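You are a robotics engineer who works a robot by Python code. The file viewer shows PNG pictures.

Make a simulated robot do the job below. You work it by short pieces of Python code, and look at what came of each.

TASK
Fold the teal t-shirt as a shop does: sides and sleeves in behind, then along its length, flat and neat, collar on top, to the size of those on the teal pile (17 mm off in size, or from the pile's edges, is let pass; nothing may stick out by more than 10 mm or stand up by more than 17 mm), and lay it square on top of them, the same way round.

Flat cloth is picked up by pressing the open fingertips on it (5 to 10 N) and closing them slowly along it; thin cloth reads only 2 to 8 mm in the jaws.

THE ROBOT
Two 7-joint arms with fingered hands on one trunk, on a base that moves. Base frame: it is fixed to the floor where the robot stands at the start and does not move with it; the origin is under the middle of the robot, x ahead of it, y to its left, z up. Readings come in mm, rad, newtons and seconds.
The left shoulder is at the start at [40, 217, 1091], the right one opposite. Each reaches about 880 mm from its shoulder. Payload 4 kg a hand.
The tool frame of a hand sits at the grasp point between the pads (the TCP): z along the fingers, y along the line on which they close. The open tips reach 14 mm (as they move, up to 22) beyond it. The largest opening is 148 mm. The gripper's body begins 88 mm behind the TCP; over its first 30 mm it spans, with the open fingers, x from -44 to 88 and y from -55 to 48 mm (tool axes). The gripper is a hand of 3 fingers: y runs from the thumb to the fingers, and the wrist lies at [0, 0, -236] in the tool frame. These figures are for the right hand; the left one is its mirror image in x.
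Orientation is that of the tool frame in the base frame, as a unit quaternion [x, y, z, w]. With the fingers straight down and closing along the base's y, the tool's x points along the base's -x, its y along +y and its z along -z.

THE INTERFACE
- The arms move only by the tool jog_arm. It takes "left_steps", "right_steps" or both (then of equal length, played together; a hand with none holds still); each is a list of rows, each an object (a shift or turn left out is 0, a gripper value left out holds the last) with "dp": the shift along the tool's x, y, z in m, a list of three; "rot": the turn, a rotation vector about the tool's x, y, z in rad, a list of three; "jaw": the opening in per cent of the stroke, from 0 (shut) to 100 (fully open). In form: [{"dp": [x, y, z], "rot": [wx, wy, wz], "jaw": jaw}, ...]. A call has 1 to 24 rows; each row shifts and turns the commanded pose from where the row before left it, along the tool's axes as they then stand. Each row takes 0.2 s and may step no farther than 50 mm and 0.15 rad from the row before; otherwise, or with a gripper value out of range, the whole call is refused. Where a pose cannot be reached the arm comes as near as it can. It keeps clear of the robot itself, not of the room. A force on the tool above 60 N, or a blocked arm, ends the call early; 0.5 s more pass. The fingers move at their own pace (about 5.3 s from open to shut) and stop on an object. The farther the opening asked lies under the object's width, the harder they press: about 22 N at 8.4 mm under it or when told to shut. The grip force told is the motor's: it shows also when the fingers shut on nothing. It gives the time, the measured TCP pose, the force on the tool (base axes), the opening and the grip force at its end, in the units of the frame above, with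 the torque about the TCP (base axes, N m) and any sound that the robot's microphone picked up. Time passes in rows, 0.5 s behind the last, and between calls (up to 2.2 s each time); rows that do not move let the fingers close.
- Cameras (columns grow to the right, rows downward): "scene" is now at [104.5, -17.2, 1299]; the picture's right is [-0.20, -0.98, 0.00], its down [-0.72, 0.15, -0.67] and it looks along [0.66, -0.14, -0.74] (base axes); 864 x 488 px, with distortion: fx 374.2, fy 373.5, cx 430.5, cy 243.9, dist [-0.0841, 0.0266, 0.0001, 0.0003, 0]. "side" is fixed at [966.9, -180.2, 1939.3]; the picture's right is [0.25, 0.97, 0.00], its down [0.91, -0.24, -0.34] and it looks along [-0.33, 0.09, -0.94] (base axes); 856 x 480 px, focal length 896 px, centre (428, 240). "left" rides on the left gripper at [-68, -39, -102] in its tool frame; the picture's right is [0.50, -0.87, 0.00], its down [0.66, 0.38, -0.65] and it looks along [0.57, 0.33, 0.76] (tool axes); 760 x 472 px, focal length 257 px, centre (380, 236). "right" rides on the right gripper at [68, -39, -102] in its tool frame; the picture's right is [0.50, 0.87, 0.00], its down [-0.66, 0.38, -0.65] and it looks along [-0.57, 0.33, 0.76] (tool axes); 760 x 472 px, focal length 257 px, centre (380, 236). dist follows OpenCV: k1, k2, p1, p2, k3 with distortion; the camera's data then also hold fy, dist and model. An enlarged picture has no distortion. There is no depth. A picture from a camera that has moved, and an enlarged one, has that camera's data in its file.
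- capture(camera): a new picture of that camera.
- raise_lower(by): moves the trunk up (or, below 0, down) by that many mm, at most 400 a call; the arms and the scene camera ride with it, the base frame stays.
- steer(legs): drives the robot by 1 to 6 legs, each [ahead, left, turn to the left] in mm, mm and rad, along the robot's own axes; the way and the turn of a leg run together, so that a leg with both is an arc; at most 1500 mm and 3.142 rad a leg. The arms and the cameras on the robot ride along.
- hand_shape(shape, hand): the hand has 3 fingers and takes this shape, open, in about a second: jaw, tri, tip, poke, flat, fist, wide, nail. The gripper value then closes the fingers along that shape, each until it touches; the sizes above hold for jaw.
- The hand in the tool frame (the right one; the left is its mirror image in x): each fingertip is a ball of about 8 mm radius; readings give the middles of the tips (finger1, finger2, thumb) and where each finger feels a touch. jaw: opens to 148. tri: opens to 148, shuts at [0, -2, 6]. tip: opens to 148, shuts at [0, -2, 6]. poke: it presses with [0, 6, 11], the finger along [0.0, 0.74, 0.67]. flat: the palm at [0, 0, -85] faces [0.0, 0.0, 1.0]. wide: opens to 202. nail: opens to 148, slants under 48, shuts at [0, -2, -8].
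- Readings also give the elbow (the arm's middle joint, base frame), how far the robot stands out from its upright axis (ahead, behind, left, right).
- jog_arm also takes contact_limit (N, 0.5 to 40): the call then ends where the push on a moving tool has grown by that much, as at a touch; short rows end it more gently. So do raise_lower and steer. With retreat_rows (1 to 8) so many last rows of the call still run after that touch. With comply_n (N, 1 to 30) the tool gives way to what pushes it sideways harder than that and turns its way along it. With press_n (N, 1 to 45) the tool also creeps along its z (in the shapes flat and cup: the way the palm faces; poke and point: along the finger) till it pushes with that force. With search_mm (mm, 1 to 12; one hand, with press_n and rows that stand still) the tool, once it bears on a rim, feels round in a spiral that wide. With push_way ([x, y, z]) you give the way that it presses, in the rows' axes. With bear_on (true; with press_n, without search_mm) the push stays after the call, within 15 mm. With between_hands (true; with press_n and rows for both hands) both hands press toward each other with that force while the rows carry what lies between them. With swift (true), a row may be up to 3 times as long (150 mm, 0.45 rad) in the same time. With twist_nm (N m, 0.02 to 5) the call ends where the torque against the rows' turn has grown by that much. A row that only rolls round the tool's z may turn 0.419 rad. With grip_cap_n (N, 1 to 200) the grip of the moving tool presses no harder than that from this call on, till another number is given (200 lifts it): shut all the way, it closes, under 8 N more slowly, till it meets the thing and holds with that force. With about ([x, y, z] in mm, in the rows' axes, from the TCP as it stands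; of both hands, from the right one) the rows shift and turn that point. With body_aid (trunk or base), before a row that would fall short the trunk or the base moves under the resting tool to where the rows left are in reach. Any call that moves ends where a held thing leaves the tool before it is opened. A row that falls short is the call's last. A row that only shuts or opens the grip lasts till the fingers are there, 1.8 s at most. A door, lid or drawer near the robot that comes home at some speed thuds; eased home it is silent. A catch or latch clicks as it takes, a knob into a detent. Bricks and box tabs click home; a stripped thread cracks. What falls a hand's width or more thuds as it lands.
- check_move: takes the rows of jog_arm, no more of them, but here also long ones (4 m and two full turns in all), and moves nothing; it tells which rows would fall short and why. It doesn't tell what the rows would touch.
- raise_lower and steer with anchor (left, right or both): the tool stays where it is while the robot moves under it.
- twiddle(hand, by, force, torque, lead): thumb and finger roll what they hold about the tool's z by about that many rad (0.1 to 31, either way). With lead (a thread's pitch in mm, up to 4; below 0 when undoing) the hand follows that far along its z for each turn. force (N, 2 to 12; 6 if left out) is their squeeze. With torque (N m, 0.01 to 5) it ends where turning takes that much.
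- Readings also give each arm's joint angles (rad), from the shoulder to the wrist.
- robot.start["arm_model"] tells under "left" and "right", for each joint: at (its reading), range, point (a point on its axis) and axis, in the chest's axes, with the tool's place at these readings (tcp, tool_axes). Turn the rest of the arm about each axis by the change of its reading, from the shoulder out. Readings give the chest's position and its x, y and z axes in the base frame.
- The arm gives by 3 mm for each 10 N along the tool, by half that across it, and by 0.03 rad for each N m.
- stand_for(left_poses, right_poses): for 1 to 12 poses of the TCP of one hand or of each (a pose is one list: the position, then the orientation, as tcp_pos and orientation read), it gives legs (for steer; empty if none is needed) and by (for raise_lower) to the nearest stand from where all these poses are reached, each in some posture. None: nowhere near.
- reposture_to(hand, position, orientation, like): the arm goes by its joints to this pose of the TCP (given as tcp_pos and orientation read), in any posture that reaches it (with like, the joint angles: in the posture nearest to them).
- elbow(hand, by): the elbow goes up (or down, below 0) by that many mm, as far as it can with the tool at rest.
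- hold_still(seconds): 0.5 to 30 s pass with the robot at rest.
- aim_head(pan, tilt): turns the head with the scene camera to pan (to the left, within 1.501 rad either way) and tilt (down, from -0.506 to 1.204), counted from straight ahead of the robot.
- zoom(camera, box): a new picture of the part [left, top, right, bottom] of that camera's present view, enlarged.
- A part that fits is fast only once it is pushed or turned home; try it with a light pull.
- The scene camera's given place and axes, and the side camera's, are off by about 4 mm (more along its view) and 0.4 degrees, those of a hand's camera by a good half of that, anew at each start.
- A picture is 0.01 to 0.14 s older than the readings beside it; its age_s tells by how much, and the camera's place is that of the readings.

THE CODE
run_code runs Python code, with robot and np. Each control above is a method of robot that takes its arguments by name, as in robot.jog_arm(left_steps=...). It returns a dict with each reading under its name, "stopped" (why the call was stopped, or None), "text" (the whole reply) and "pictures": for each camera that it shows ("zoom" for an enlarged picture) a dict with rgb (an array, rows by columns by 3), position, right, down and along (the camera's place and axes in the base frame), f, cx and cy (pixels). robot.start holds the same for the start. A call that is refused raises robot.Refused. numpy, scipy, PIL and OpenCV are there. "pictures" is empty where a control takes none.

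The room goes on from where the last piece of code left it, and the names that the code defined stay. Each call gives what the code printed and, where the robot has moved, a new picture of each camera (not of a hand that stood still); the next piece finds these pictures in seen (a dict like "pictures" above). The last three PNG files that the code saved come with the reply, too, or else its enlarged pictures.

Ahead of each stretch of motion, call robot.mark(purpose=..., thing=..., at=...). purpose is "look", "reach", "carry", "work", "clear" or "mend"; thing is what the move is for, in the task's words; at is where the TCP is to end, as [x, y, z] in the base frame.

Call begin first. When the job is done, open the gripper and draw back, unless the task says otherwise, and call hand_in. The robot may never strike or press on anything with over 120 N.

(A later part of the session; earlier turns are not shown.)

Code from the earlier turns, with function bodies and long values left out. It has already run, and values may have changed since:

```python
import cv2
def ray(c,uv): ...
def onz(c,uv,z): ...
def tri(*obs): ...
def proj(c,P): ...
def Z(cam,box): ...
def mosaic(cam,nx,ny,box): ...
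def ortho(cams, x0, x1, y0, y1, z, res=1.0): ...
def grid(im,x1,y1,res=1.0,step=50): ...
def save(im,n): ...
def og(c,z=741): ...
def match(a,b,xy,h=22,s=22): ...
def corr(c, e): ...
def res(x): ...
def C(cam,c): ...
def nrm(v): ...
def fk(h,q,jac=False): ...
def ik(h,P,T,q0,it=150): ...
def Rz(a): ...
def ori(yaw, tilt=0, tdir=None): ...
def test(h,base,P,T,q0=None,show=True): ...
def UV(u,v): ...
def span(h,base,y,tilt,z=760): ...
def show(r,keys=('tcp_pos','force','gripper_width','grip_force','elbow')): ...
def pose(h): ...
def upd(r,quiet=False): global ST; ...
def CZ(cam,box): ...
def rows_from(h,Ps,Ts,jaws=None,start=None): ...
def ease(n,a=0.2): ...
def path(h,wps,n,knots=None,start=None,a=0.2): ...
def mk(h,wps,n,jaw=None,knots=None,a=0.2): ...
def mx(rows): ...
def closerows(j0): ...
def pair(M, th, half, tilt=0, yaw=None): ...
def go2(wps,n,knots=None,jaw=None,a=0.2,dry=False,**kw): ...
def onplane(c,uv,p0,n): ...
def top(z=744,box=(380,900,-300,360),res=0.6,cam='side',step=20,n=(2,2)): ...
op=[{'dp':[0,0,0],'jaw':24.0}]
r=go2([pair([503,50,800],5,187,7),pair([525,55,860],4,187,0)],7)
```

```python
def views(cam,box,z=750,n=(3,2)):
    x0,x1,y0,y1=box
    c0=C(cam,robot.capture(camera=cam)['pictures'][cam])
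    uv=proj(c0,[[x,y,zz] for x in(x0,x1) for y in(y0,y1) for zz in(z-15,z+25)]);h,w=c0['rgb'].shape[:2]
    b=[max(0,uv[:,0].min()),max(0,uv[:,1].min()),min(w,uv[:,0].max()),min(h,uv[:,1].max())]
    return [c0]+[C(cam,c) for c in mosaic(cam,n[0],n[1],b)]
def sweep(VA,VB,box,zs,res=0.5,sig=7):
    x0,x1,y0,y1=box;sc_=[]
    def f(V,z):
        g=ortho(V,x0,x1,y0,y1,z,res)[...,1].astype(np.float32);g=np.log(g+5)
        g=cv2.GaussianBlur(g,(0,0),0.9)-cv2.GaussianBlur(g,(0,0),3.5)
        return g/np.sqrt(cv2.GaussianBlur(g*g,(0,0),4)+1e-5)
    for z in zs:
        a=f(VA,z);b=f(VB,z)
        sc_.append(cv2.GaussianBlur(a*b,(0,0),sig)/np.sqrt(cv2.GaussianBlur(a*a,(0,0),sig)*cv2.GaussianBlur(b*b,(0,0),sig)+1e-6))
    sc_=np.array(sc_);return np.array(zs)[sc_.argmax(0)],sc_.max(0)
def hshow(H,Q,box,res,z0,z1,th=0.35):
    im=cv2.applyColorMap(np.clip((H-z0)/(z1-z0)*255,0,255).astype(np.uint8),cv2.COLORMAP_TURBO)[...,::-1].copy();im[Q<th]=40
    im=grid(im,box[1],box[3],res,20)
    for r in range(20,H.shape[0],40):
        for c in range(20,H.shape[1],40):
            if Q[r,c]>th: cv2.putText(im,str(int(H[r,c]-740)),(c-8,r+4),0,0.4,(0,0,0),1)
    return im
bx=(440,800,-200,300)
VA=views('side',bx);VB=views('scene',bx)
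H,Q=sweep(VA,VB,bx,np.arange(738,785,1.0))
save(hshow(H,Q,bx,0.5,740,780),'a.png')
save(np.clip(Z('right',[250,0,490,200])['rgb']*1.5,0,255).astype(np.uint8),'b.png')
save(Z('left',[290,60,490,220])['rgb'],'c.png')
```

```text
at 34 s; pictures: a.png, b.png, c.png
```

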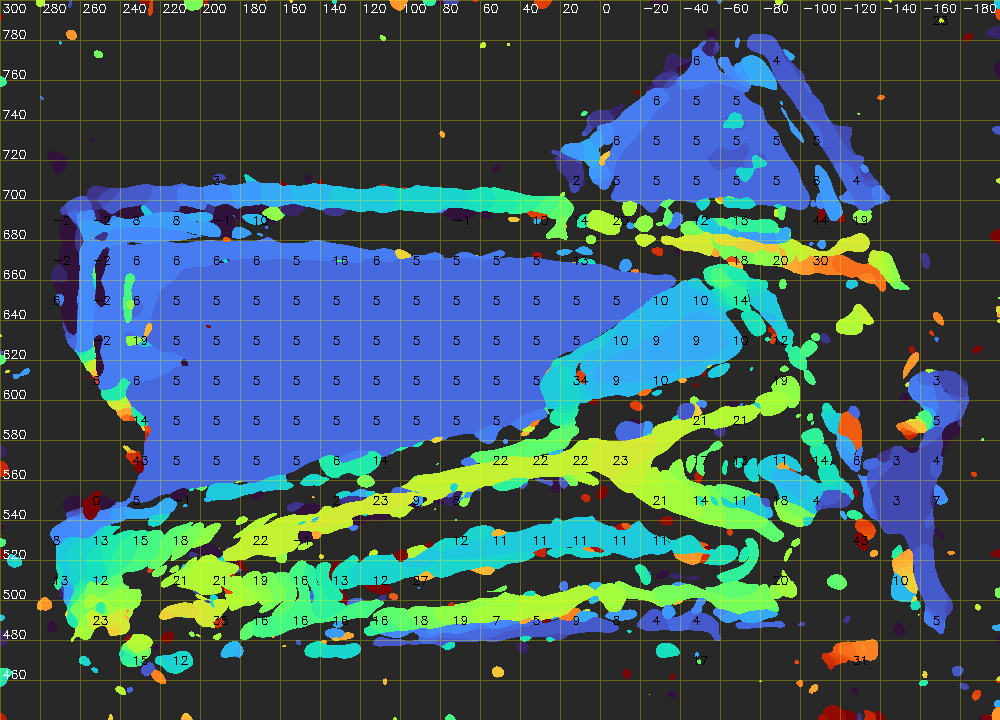

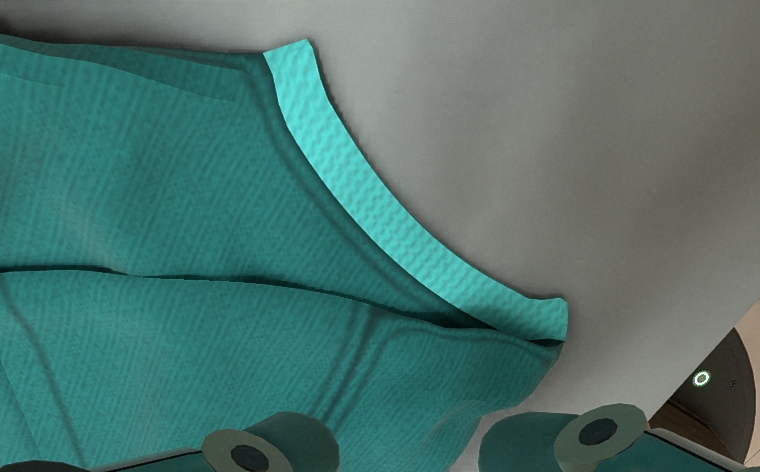

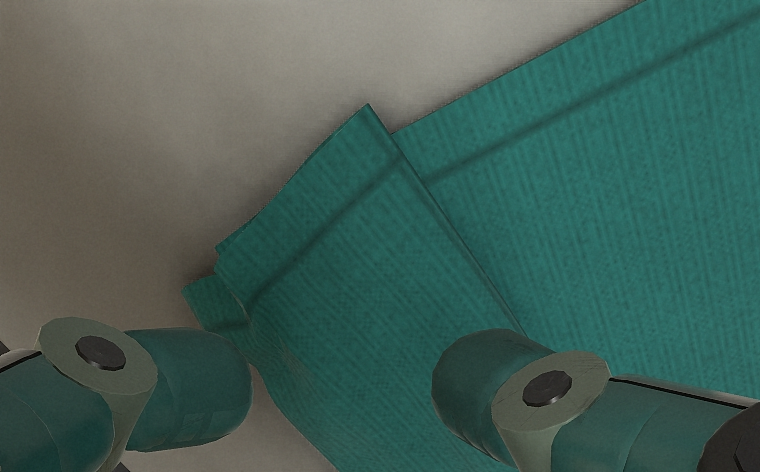

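```python
robot.mark(purpose='mend',thing='teal t-shirt',at=[490,55,765])
r=upd(robot.steer(legs=[[-70,0,0]]))
bx=(440,640,-200,-40)
VA=views('side',bx,n=(2,2));VB=views('scene',bx,n=(2,2))
H,Q=sweep(VA,VB,bx,np.arange(738,780,1.0),res=0.33,sig=8)
save(np.hstack([grid(np.clip(ortho(VA,*bx,750,0.33)*1.5,0,255).astype(np.uint8),640,-40,0.33,20),hshow(H,Q,bx,0.33,740,780)]),'a.png')
bx=(430,600,140,300)
VA=views('side',bx,n=(2,2));VB=views('scene',bx,n=(2,2))
H,Q=sweep(VA,VB,bx,np.arange(738,780,1.0),res=0.33,sig=8)
save(np.hstack([grid(np.clip(ortho(VA,*bx,750,0.33)*1.5,0,255).astype(np.uint8),600,300,0.33,20),hshow(H,Q,bx,0.33,740,780)]),'b.png')
save(np.clip(Z('scene',[260,260,560,400])['rgb']*1.5,0,255).astype(np.uint8),'c.png')
```

```text
t 36.1 stopped None
  left tcp_pos=[444.0, 236.5, 859.8] force=[0.0, 0.5, -0.4] gripper_width=35.6 grip_force=0.0 elbow=[397.0, 514.0, 1088.0] q [1.56, 0.68, -1.52, 2.28, -2.19, 1.95, 0.96]
  right tcp_pos=[469.3, -137.0, 859.8] force=[-0.1, 0.7, -1.6] gripper_width=37.2 grip_force=0.0 elbow=[402.0, -409.0, 1100.0] q [1.61, 0.95, -1.6, 2.32, -2.15, 1.89, 0.77]
  base [90.9, 65.5, 0.074] chest [93.3, 64.7, 1090.3] out [440.0, 280.0, 490.0, 560.0]
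at 36 s; pictures: scene, right, left, side, a.png, b.png, c.png
```

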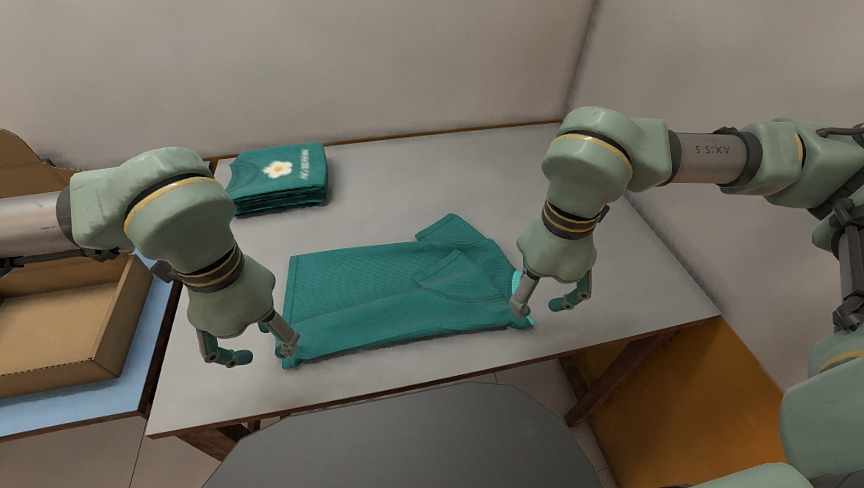

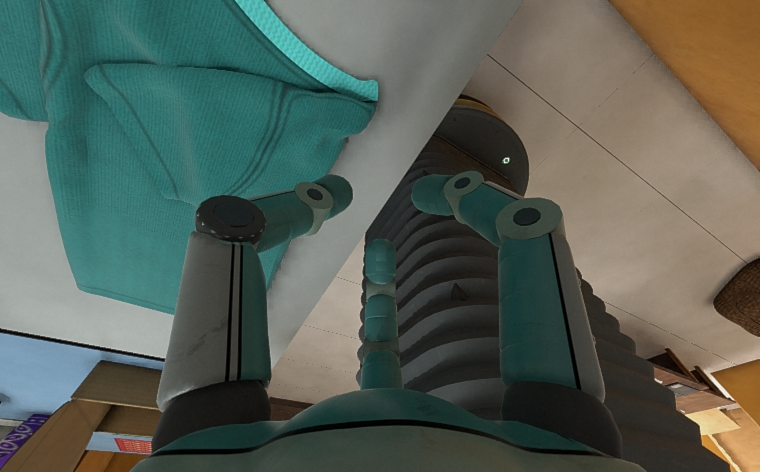

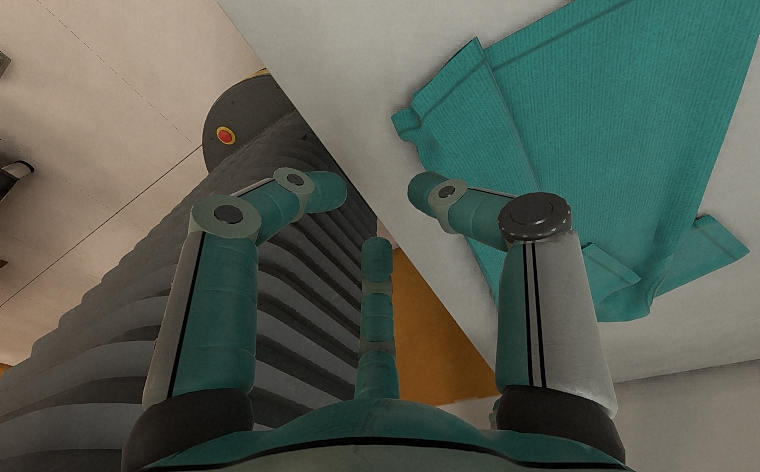

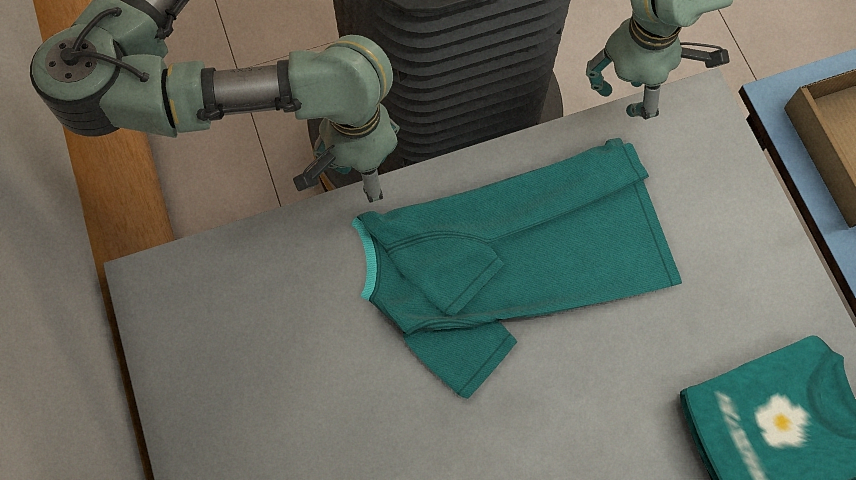

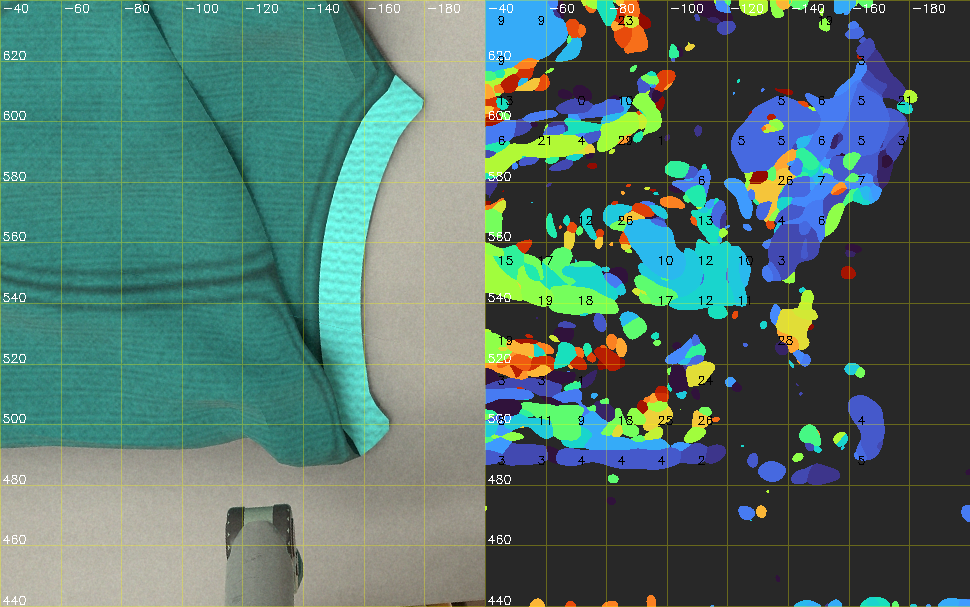

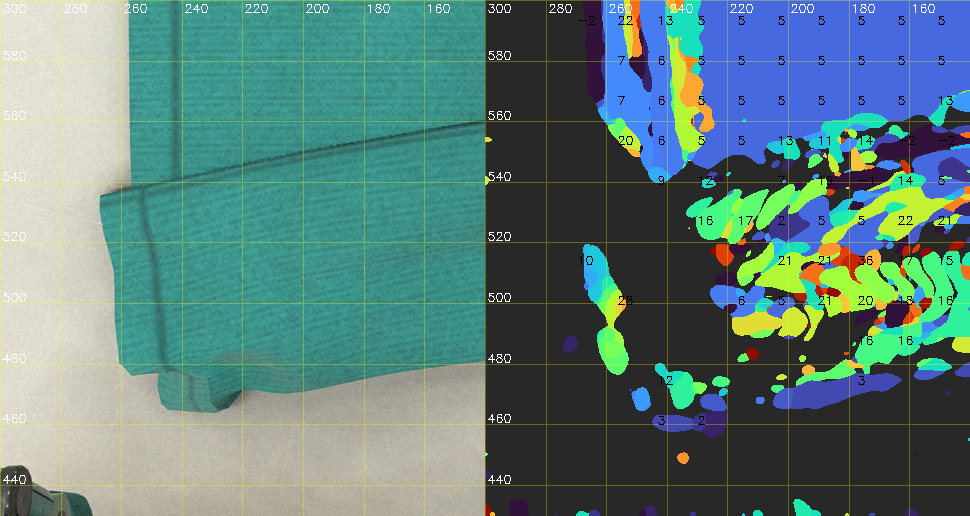

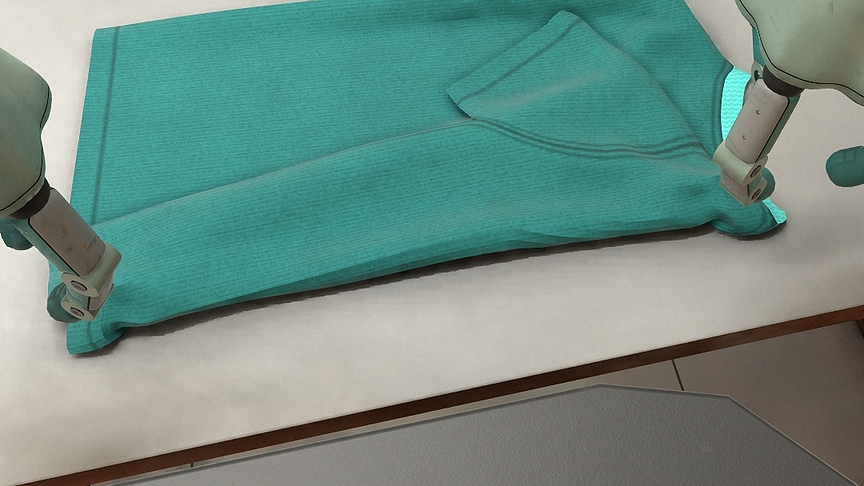

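```python
T2=ori(3)
robot.mark(purpose='mend',thing='teal t-shirt',at=[496,-110,761.5])
wl=[([466,229,800],T2),([469,228,761.5],T2)];wr=[([492,-114,800],T2),([495,-110,761.5],T2)]
r=go2(list(zip(wl,wr)),10,jaw=31)
print(r['left_fingertips'],r['right_fingertips'])
a=Z('left',[260,110,500,280]);b=Z('right',[260,110,500,280])
```

```text
t 38.7 stopped None
  left tcp_pos=[468.4, 228.5, 762.2] force=[0.0, 0.5, 0.7] gripper_width=45.6 grip_force=0.0 elbow=[402.0, 499.0, 1029.0] q [1.38, 0.63, -1.65, 2.14, -2.38, 1.81, 0.94]
  right tcp_pos=[494.6, -110.2, 761.6] force=[0.5, 1.1, -0.4] gripper_width=46.8 grip_force=0.3 elbow=[425.0, -379.0, 1041.0] q [1.39, 0.84, -1.67, 2.18, -2.34, 1.74, 0.85]
  base [90.9, 65.5, 0.074] chest [92.8, 64.7, 1090.3] out [460.0, 280.0, 470.0, 540.0]
[[-27.1, 15.0, 7.1], [27.3, 15.3, 5.5], [-0.2, -29.7, 6.1]] [[27.0, 15.1, 6.6], [-27.0, 15.2, 5.6], [-0.3, -29.3, 5.6]]
at 39 s; pictures: scene, right, left, side, 135_zoom.png, 136_zoom.png
```

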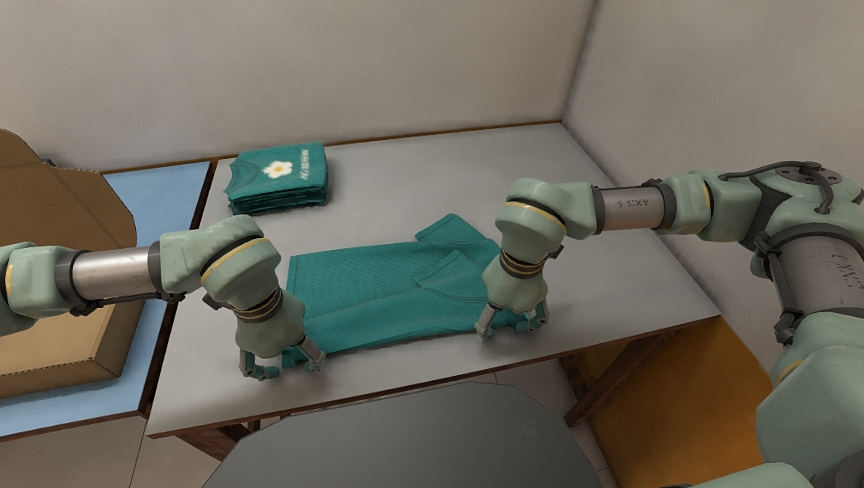

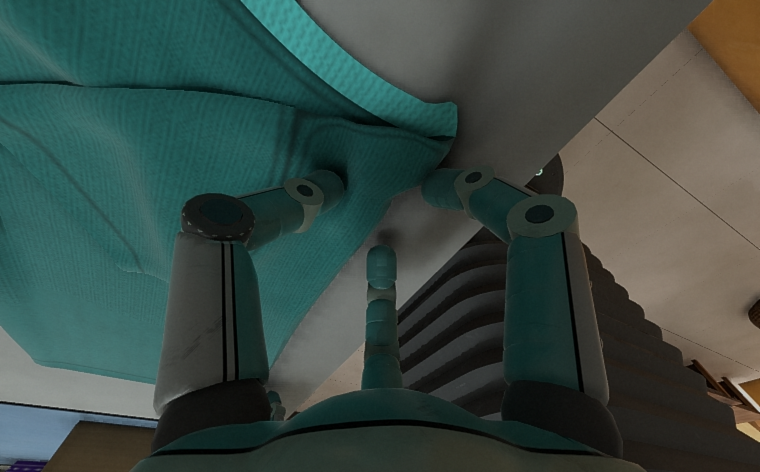

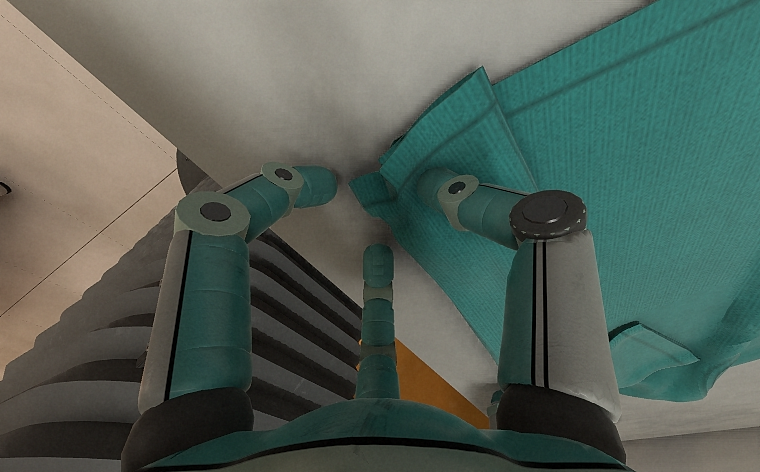

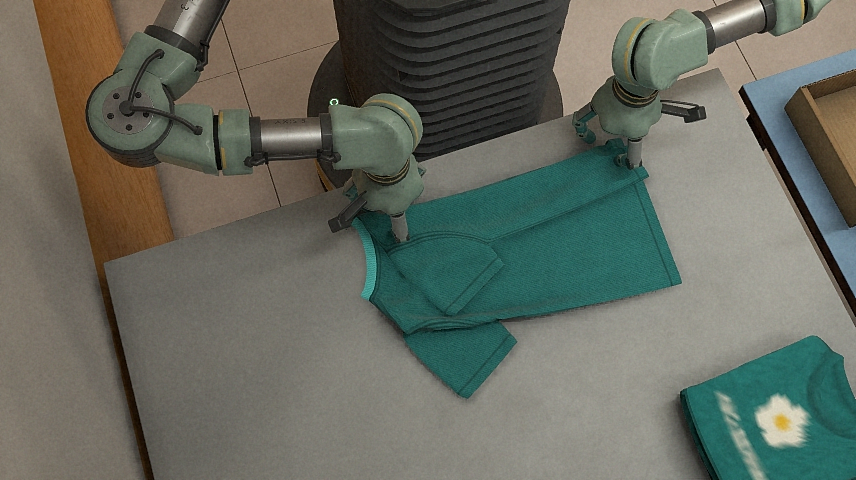

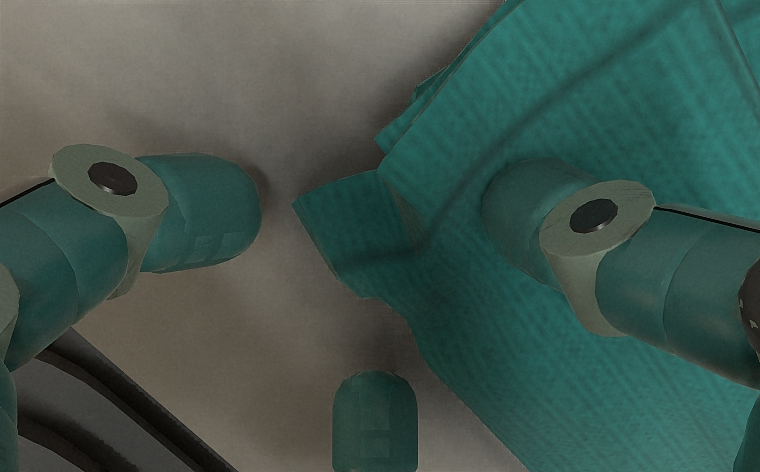

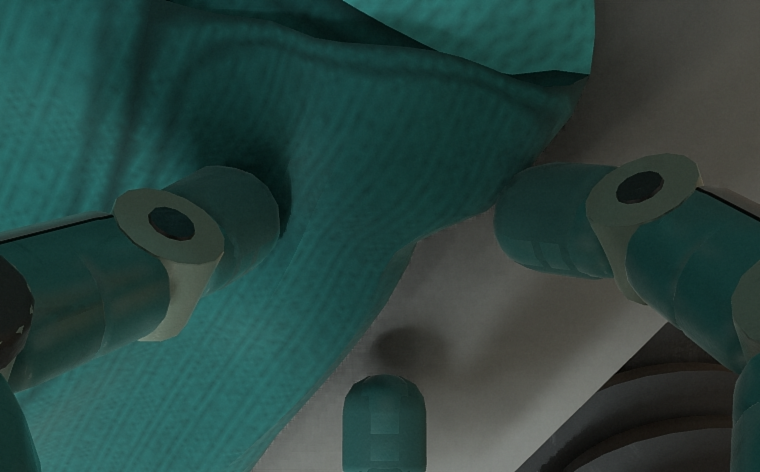

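```python
cr=closerows(31)
r=upd(robot.jog_arm(left_steps=cr,right_steps=cr))
print(r['left_fingertips'],r['right_fingertips'])
a=Z('left',[260,110,500,280]);b=Z('right',[260,110,500,280]);save(a['rgb'],'b.png');save(b['rgb'],'c.png')
save(top(box=(400,800,-220,320),res=0.5),'a.png')
```

```text
t 42.8 stopped None
  left tcp_pos=[468.4, 228.5, 762.0] force=[0.0, 0.3, 0.3] gripper_width=14.9 grip_force=22.5 elbow=[402.0, 499.0, 1028.0] q [1.38, 0.63, -1.65, 2.14, -2.38, 1.81, 0.94]
  right tcp_pos=[494.6, -110.2, 761.7] force=[0.6, 1.2, -0.3] gripper_width=13.9 grip_force=22.3 elbow=[425.0, -379.0, 1041.0] q [1.39, 0.84, -1.67, 2.18, -2.34, 1.74, 0.85]
  base [90.9, 65.5, 0.074] chest [92.9, 64.7, 1090.3] out [450.0, 280.0, 470.0, 540.0]
[[-7.0, 3.6, 2.4], [4.2, 2.3, -0.9], [0.7, -9.8, 3.4]] [[4.9, 4.0, 0.8], [-5.4, 3.5, 1.8], [0.8, -9.2, 3.4]]
at 43 s; pictures: scene, right, left, side, b.png, c.png, a.png
```

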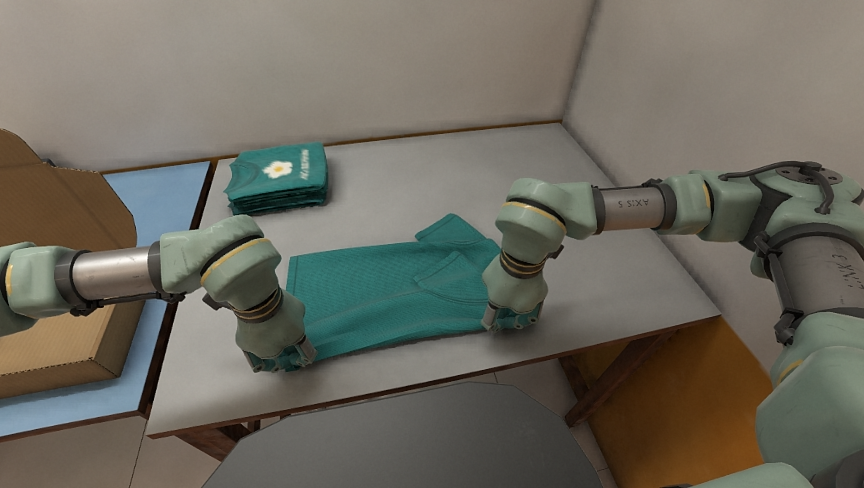

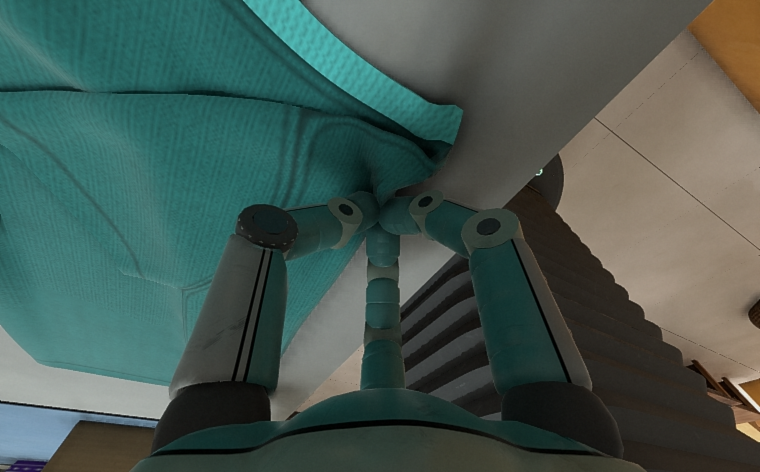

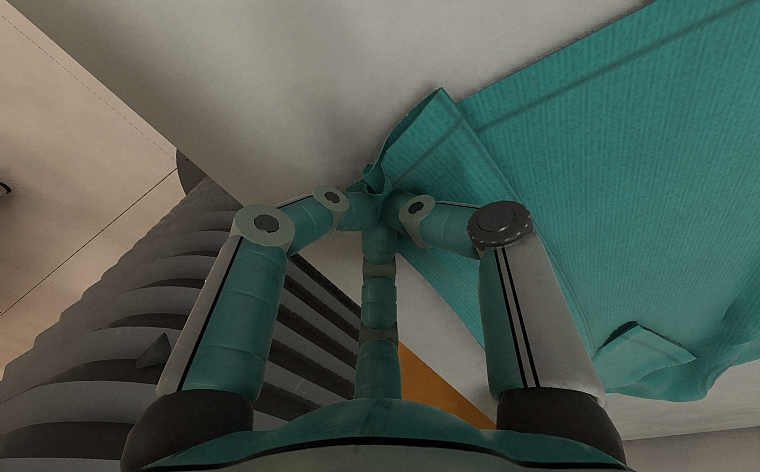

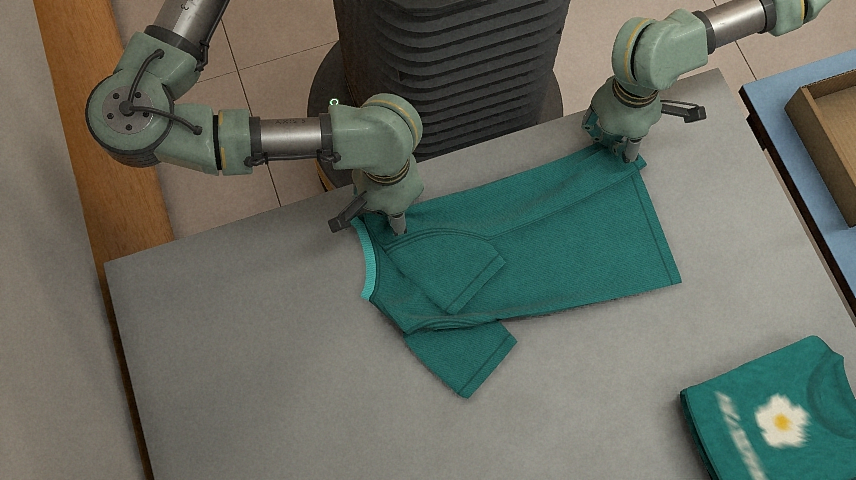

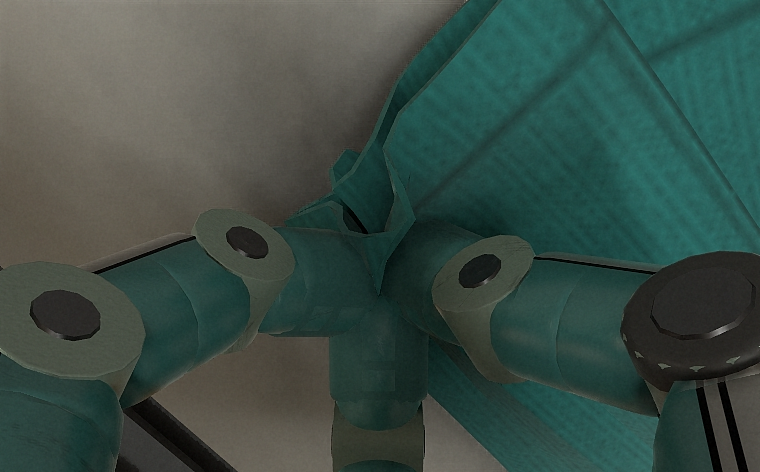

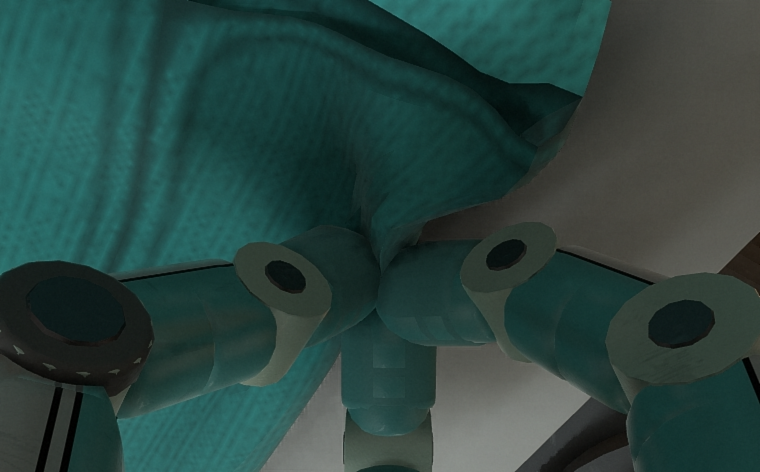

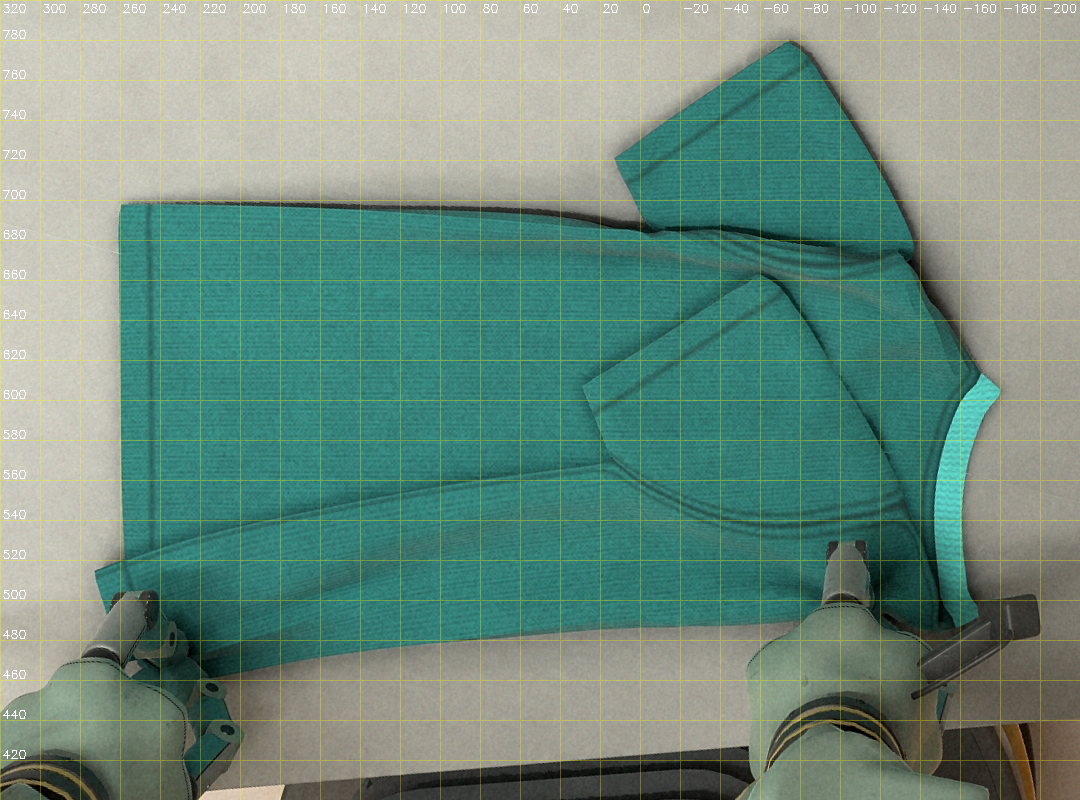

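```python
robot.mark(purpose='mend',thing='teal t-shirt',at=[450,-112,785])
T3=ori(3,4)
wl=[([460,229,785],T3),([435,228,792],T3)];wr=[([484,-111,785],T3),([452,-113,792],T3)]
r=go2(list(zip(wl,wr)),10)
a=Z('left',[260,60,560,280]);b=Z('right',[200,60,500,280]);save(a['rgb'],'b.png');save(b['rgb'],'c.png')
save(top(box=(400,800,-220,320),res=0.5),'a.png')
```

```text
t 45.3 stopped None
  left tcp_pos=[435.5, 227.5, 791.4] force=[0.5, 0.1, -0.1] gripper_width=13.9 grip_force=21.9 elbow=[398.0, 506.0, 1042.0] q [1.42, 0.66, -1.63, 2.35, -2.44, 1.88, 1.08]
  right tcp_pos=[452.4, -113.1, 791.6] force=[0.5, 0.2, -1.5] gripper_width=13.6 grip_force=22.2 elbow=[416.0, -392.0, 1053.0] q [1.43, 0.88, -1.66, 2.42, -2.42, 1.82, 0.99]
  base [90.9, 65.5, 0.074] chest [92.7, 64.7, 1090.3] out [420.0, 280.0, 480.0, 550.0]
at 45 s; pictures: scene, right, left, side, b.png, c.png, a.png
```

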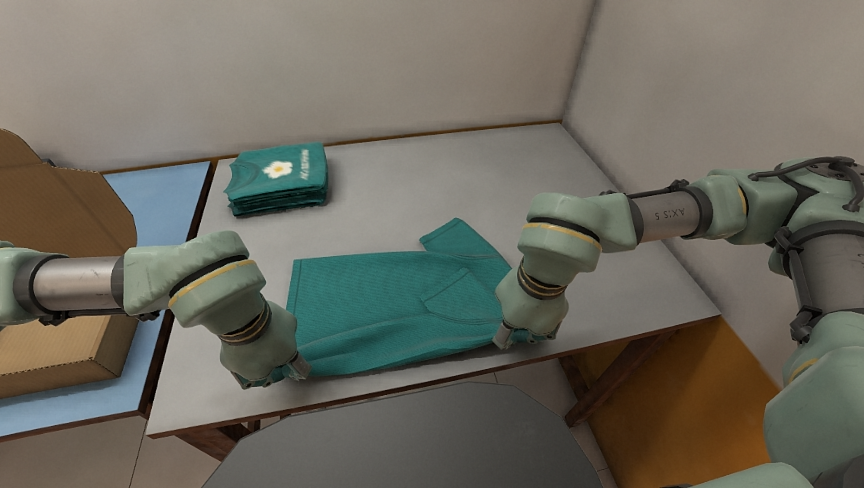

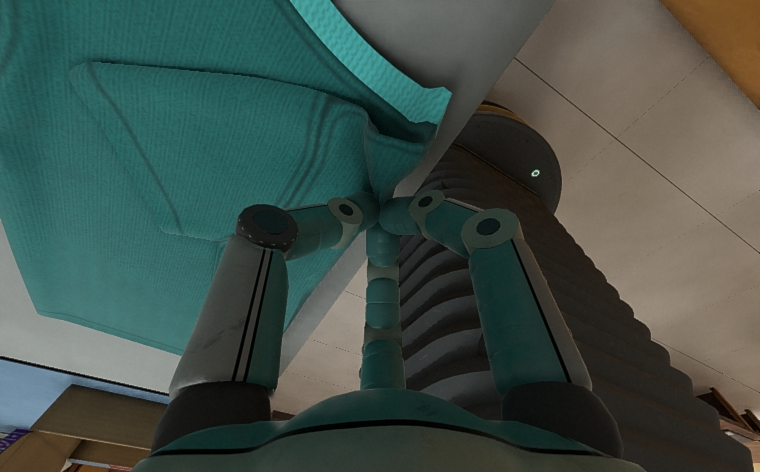

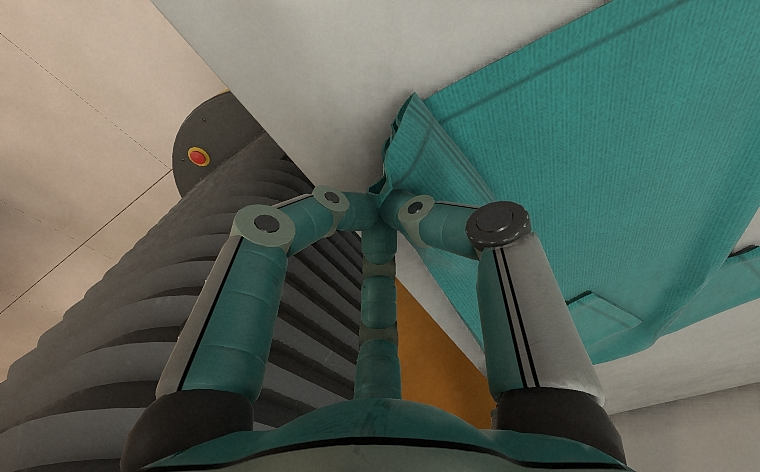

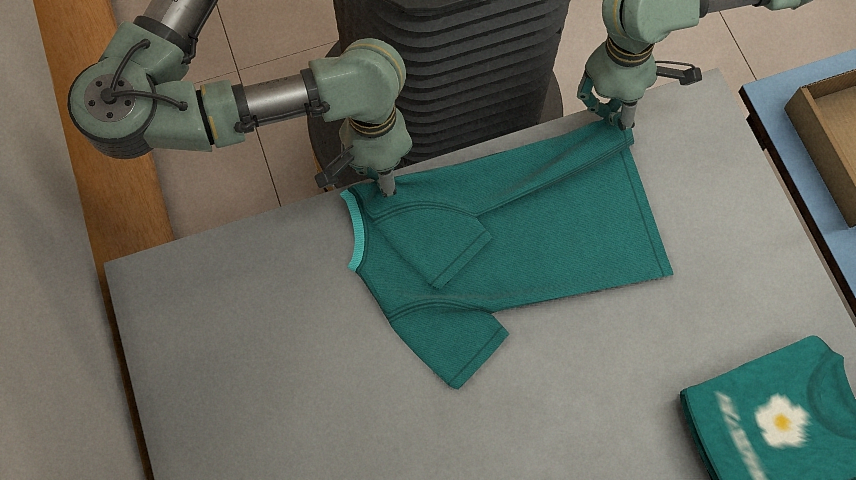

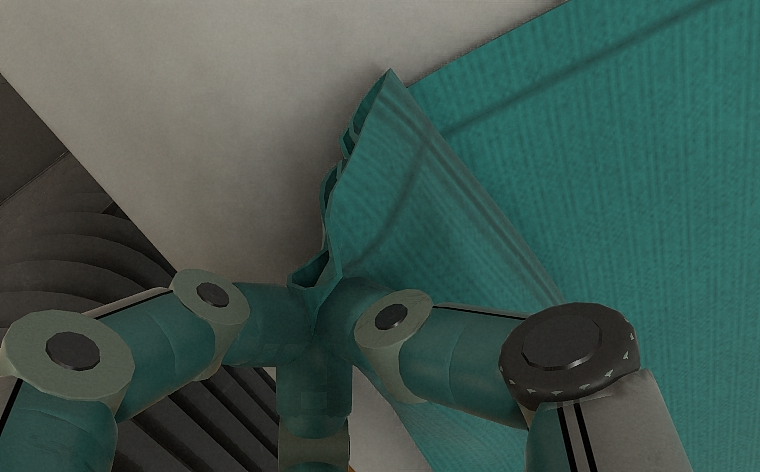

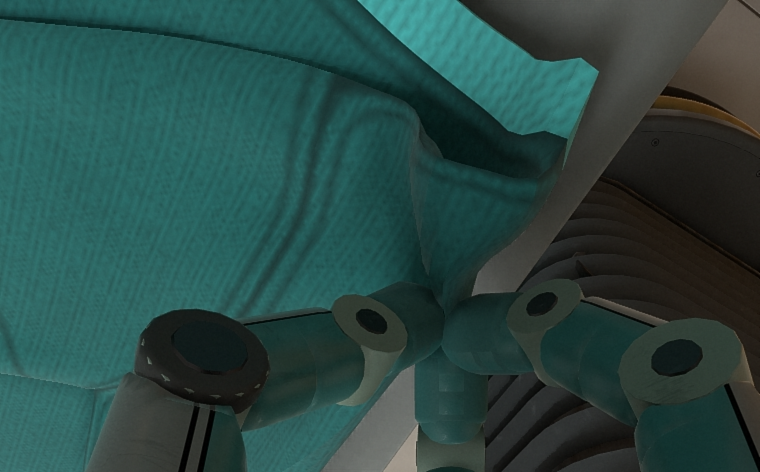

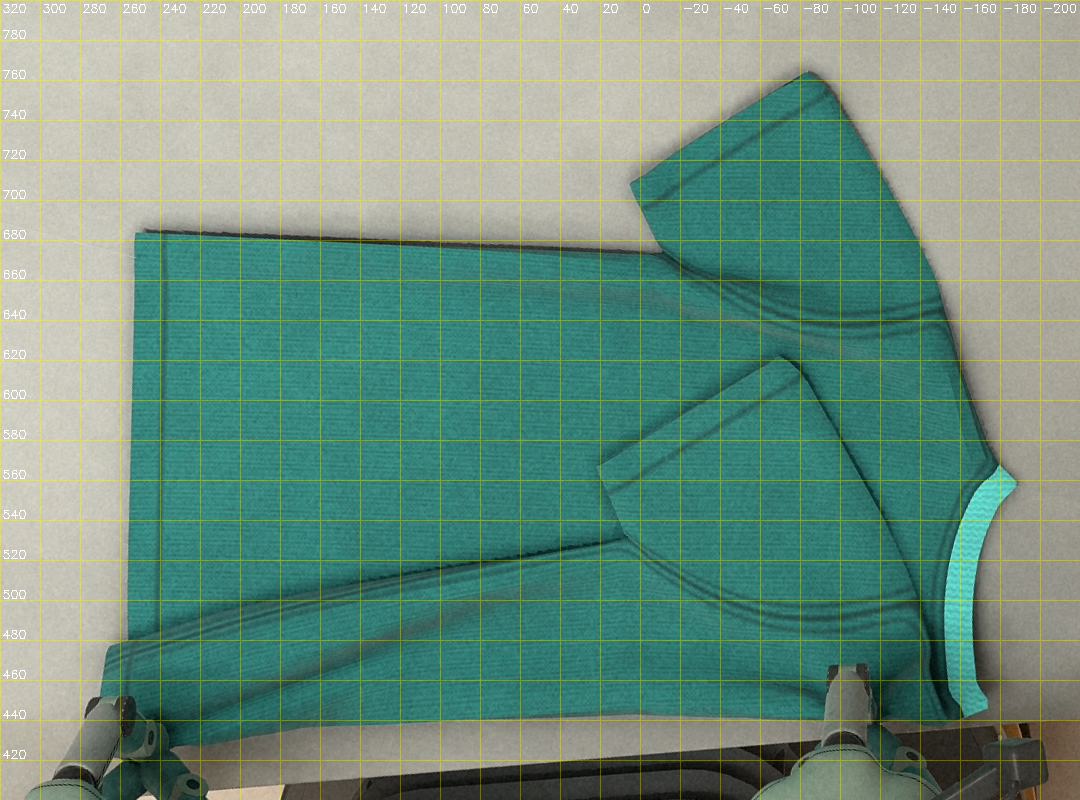

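```python
robot.mark(purpose='mend',thing='teal t-shirt',at=[423,-114,765])
T4=ori(1,3)
wl=[([437,227,778],T4),([438,226,766],T4)];wr=[([435,-114,778],T4),([422,-115,764],T4)]
r=go2(list(zip(wl,wr)),7)
a=Z('left',[260,60,560,280]);b=Z('right',[200,60,500,280]);save(a['rgb'],'b.png');save(b['rgb'],'c.png')
save(top(box=(390,790,-220,320),res=0.5),'a.png')
```

```text
t 47.1 stopped None
  left tcp_pos=[437.6, 226.8, 766.3] force=[-0.3, 0.1, 0.4] gripper_width=13.9 grip_force=22.1 elbow=[397.0, 504.0, 1027.0] q [1.37, 0.65, -1.67, 2.3, -2.47, 1.83, 1.03]
  right tcp_pos=[421.8, -115.4, 764.2] force=[-0.3, 0.5, -0.2] gripper_width=13.6 grip_force=23.0 elbow=[411.0, -392.0, 1031.0] q [1.35, 0.89, -1.7, 2.48, -2.53, 1.83, 1.11]
  base [90.9, 65.5, 0.074] chest [92.6, 64.6, 1090.3] out [420.0, 280.0, 480.0, 550.0]
at 47 s; pictures: scene, right, left, side, b.png, c.png, a.png
```

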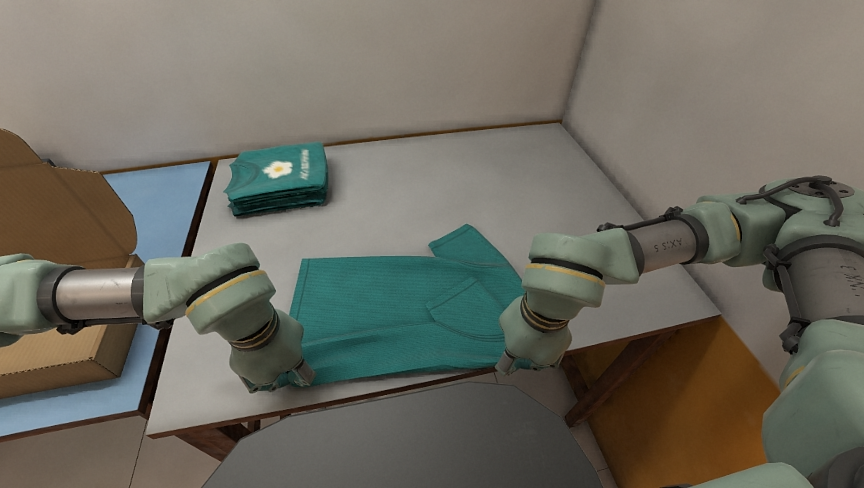

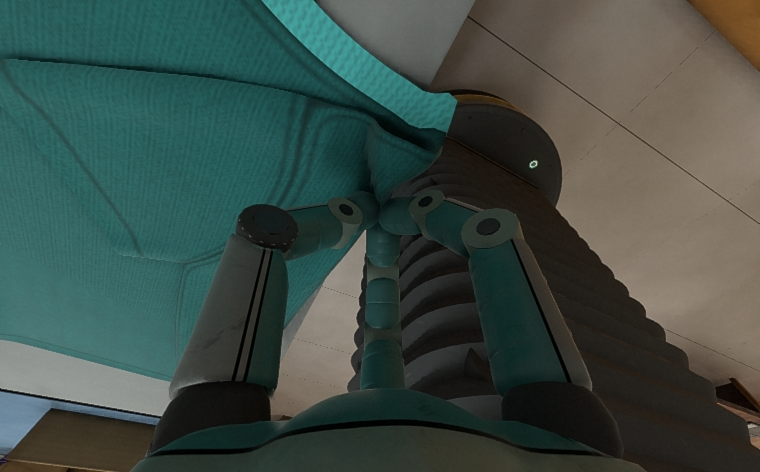

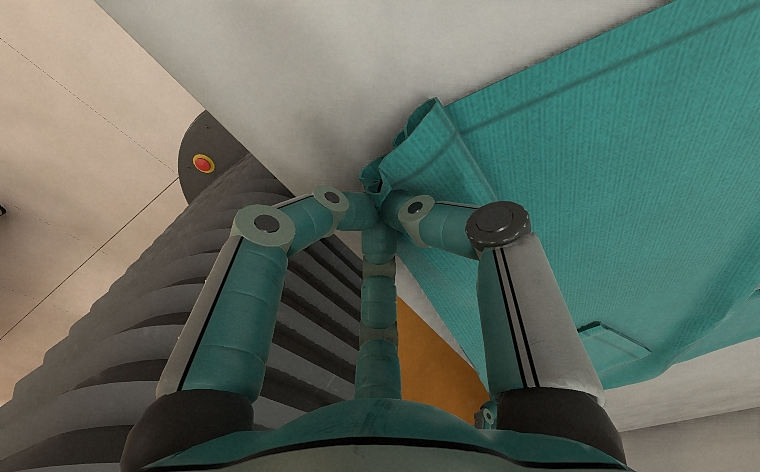

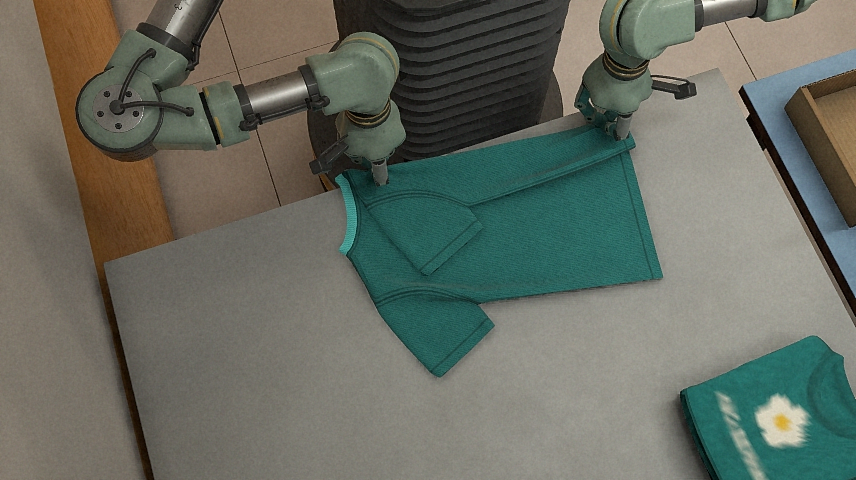

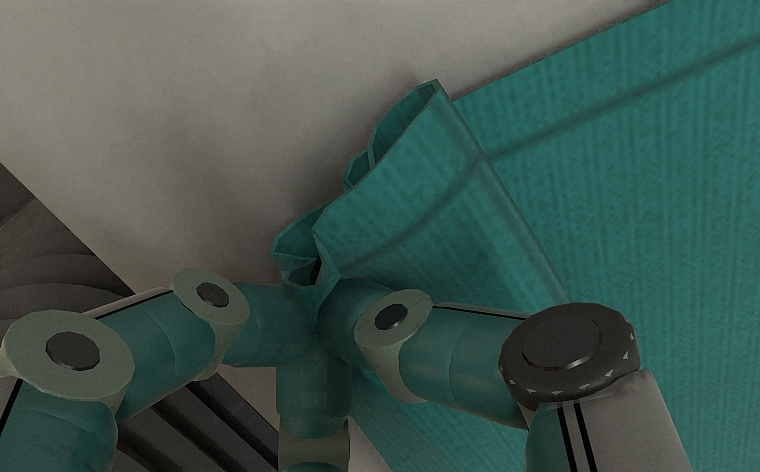

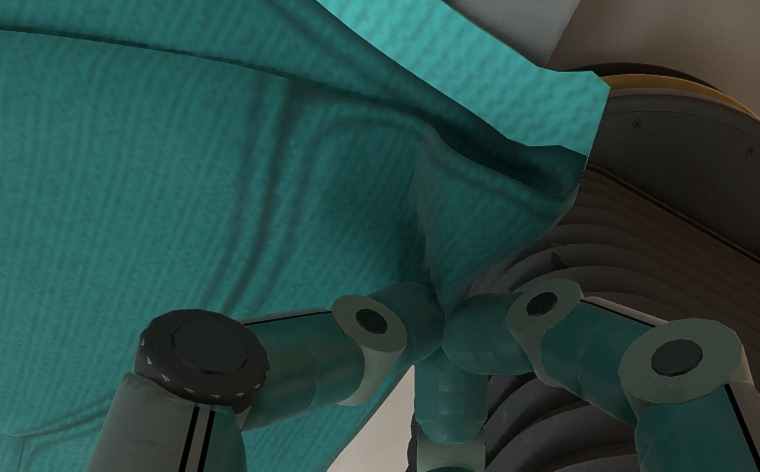

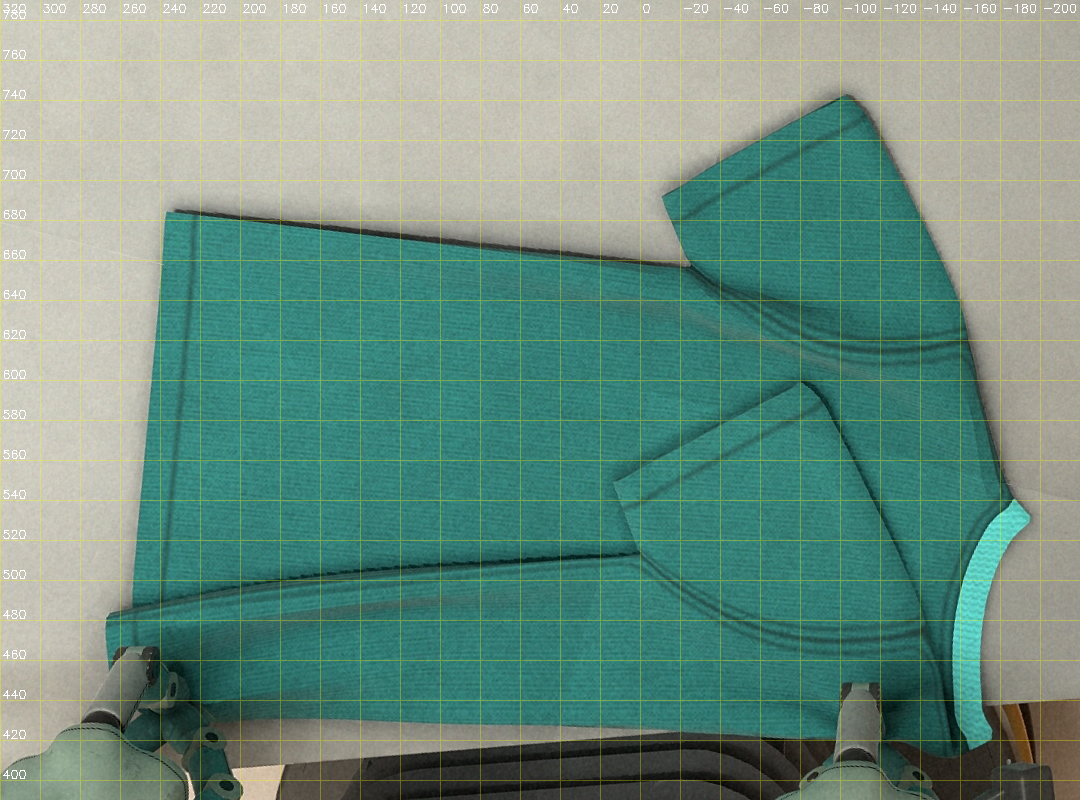

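```python
robot.mark(purpose='clear',thing='teal t-shirt',at=[450,-110,850])
op=[{'dp':[0,0,0],'jaw':24.0}]
r=upd(robot.jog_arm(left_steps=op,right_steps=op),True)
T0=ori(0)
wl=[([438,227,800],T0),([450,228,850],T0)];wr=[([426,-115,800],T0),([445,-113,850],T0)]
r=go2(list(zip(wl,wr)),6)
save(top(box=(390,790,-220,320),res=0.5),'a.png')
a=Z('left',[260,40,560,240]);b=Z('right',[200,0,500,220]);save(a['rgb'],'b.png');save(b['rgb'],'c.png')
```

```text
t 50.1 stopped None
  left tcp_pos=[450.5, 227.4, 849.8] force=[-0.1, 0.5, -0.7] gripper_width=37.2 grip_force=0.1 elbow=[405.0, 502.0, 1085.0] q [1.55, 0.64, -1.56, 2.26, -2.22, 1.94, 0.9]
  right tcp_pos=[444.5, -112.9, 849.9] force=[-0.3, 0.6, -1.2] gripper_width=35.6 grip_force=0.0 elbow=[418.0, -392.0, 1088.0] q [1.56, 0.89, -1.57, 2.42, -2.21, 1.91, 0.99]
  base [90.9, 65.5, 0.074] chest [92.7, 64.7, 1090.3] out [440.0, 280.0, 470.0, 540.0]
at 50 s; pictures: scene, right, left, side, a.png, b.png, c.png
```

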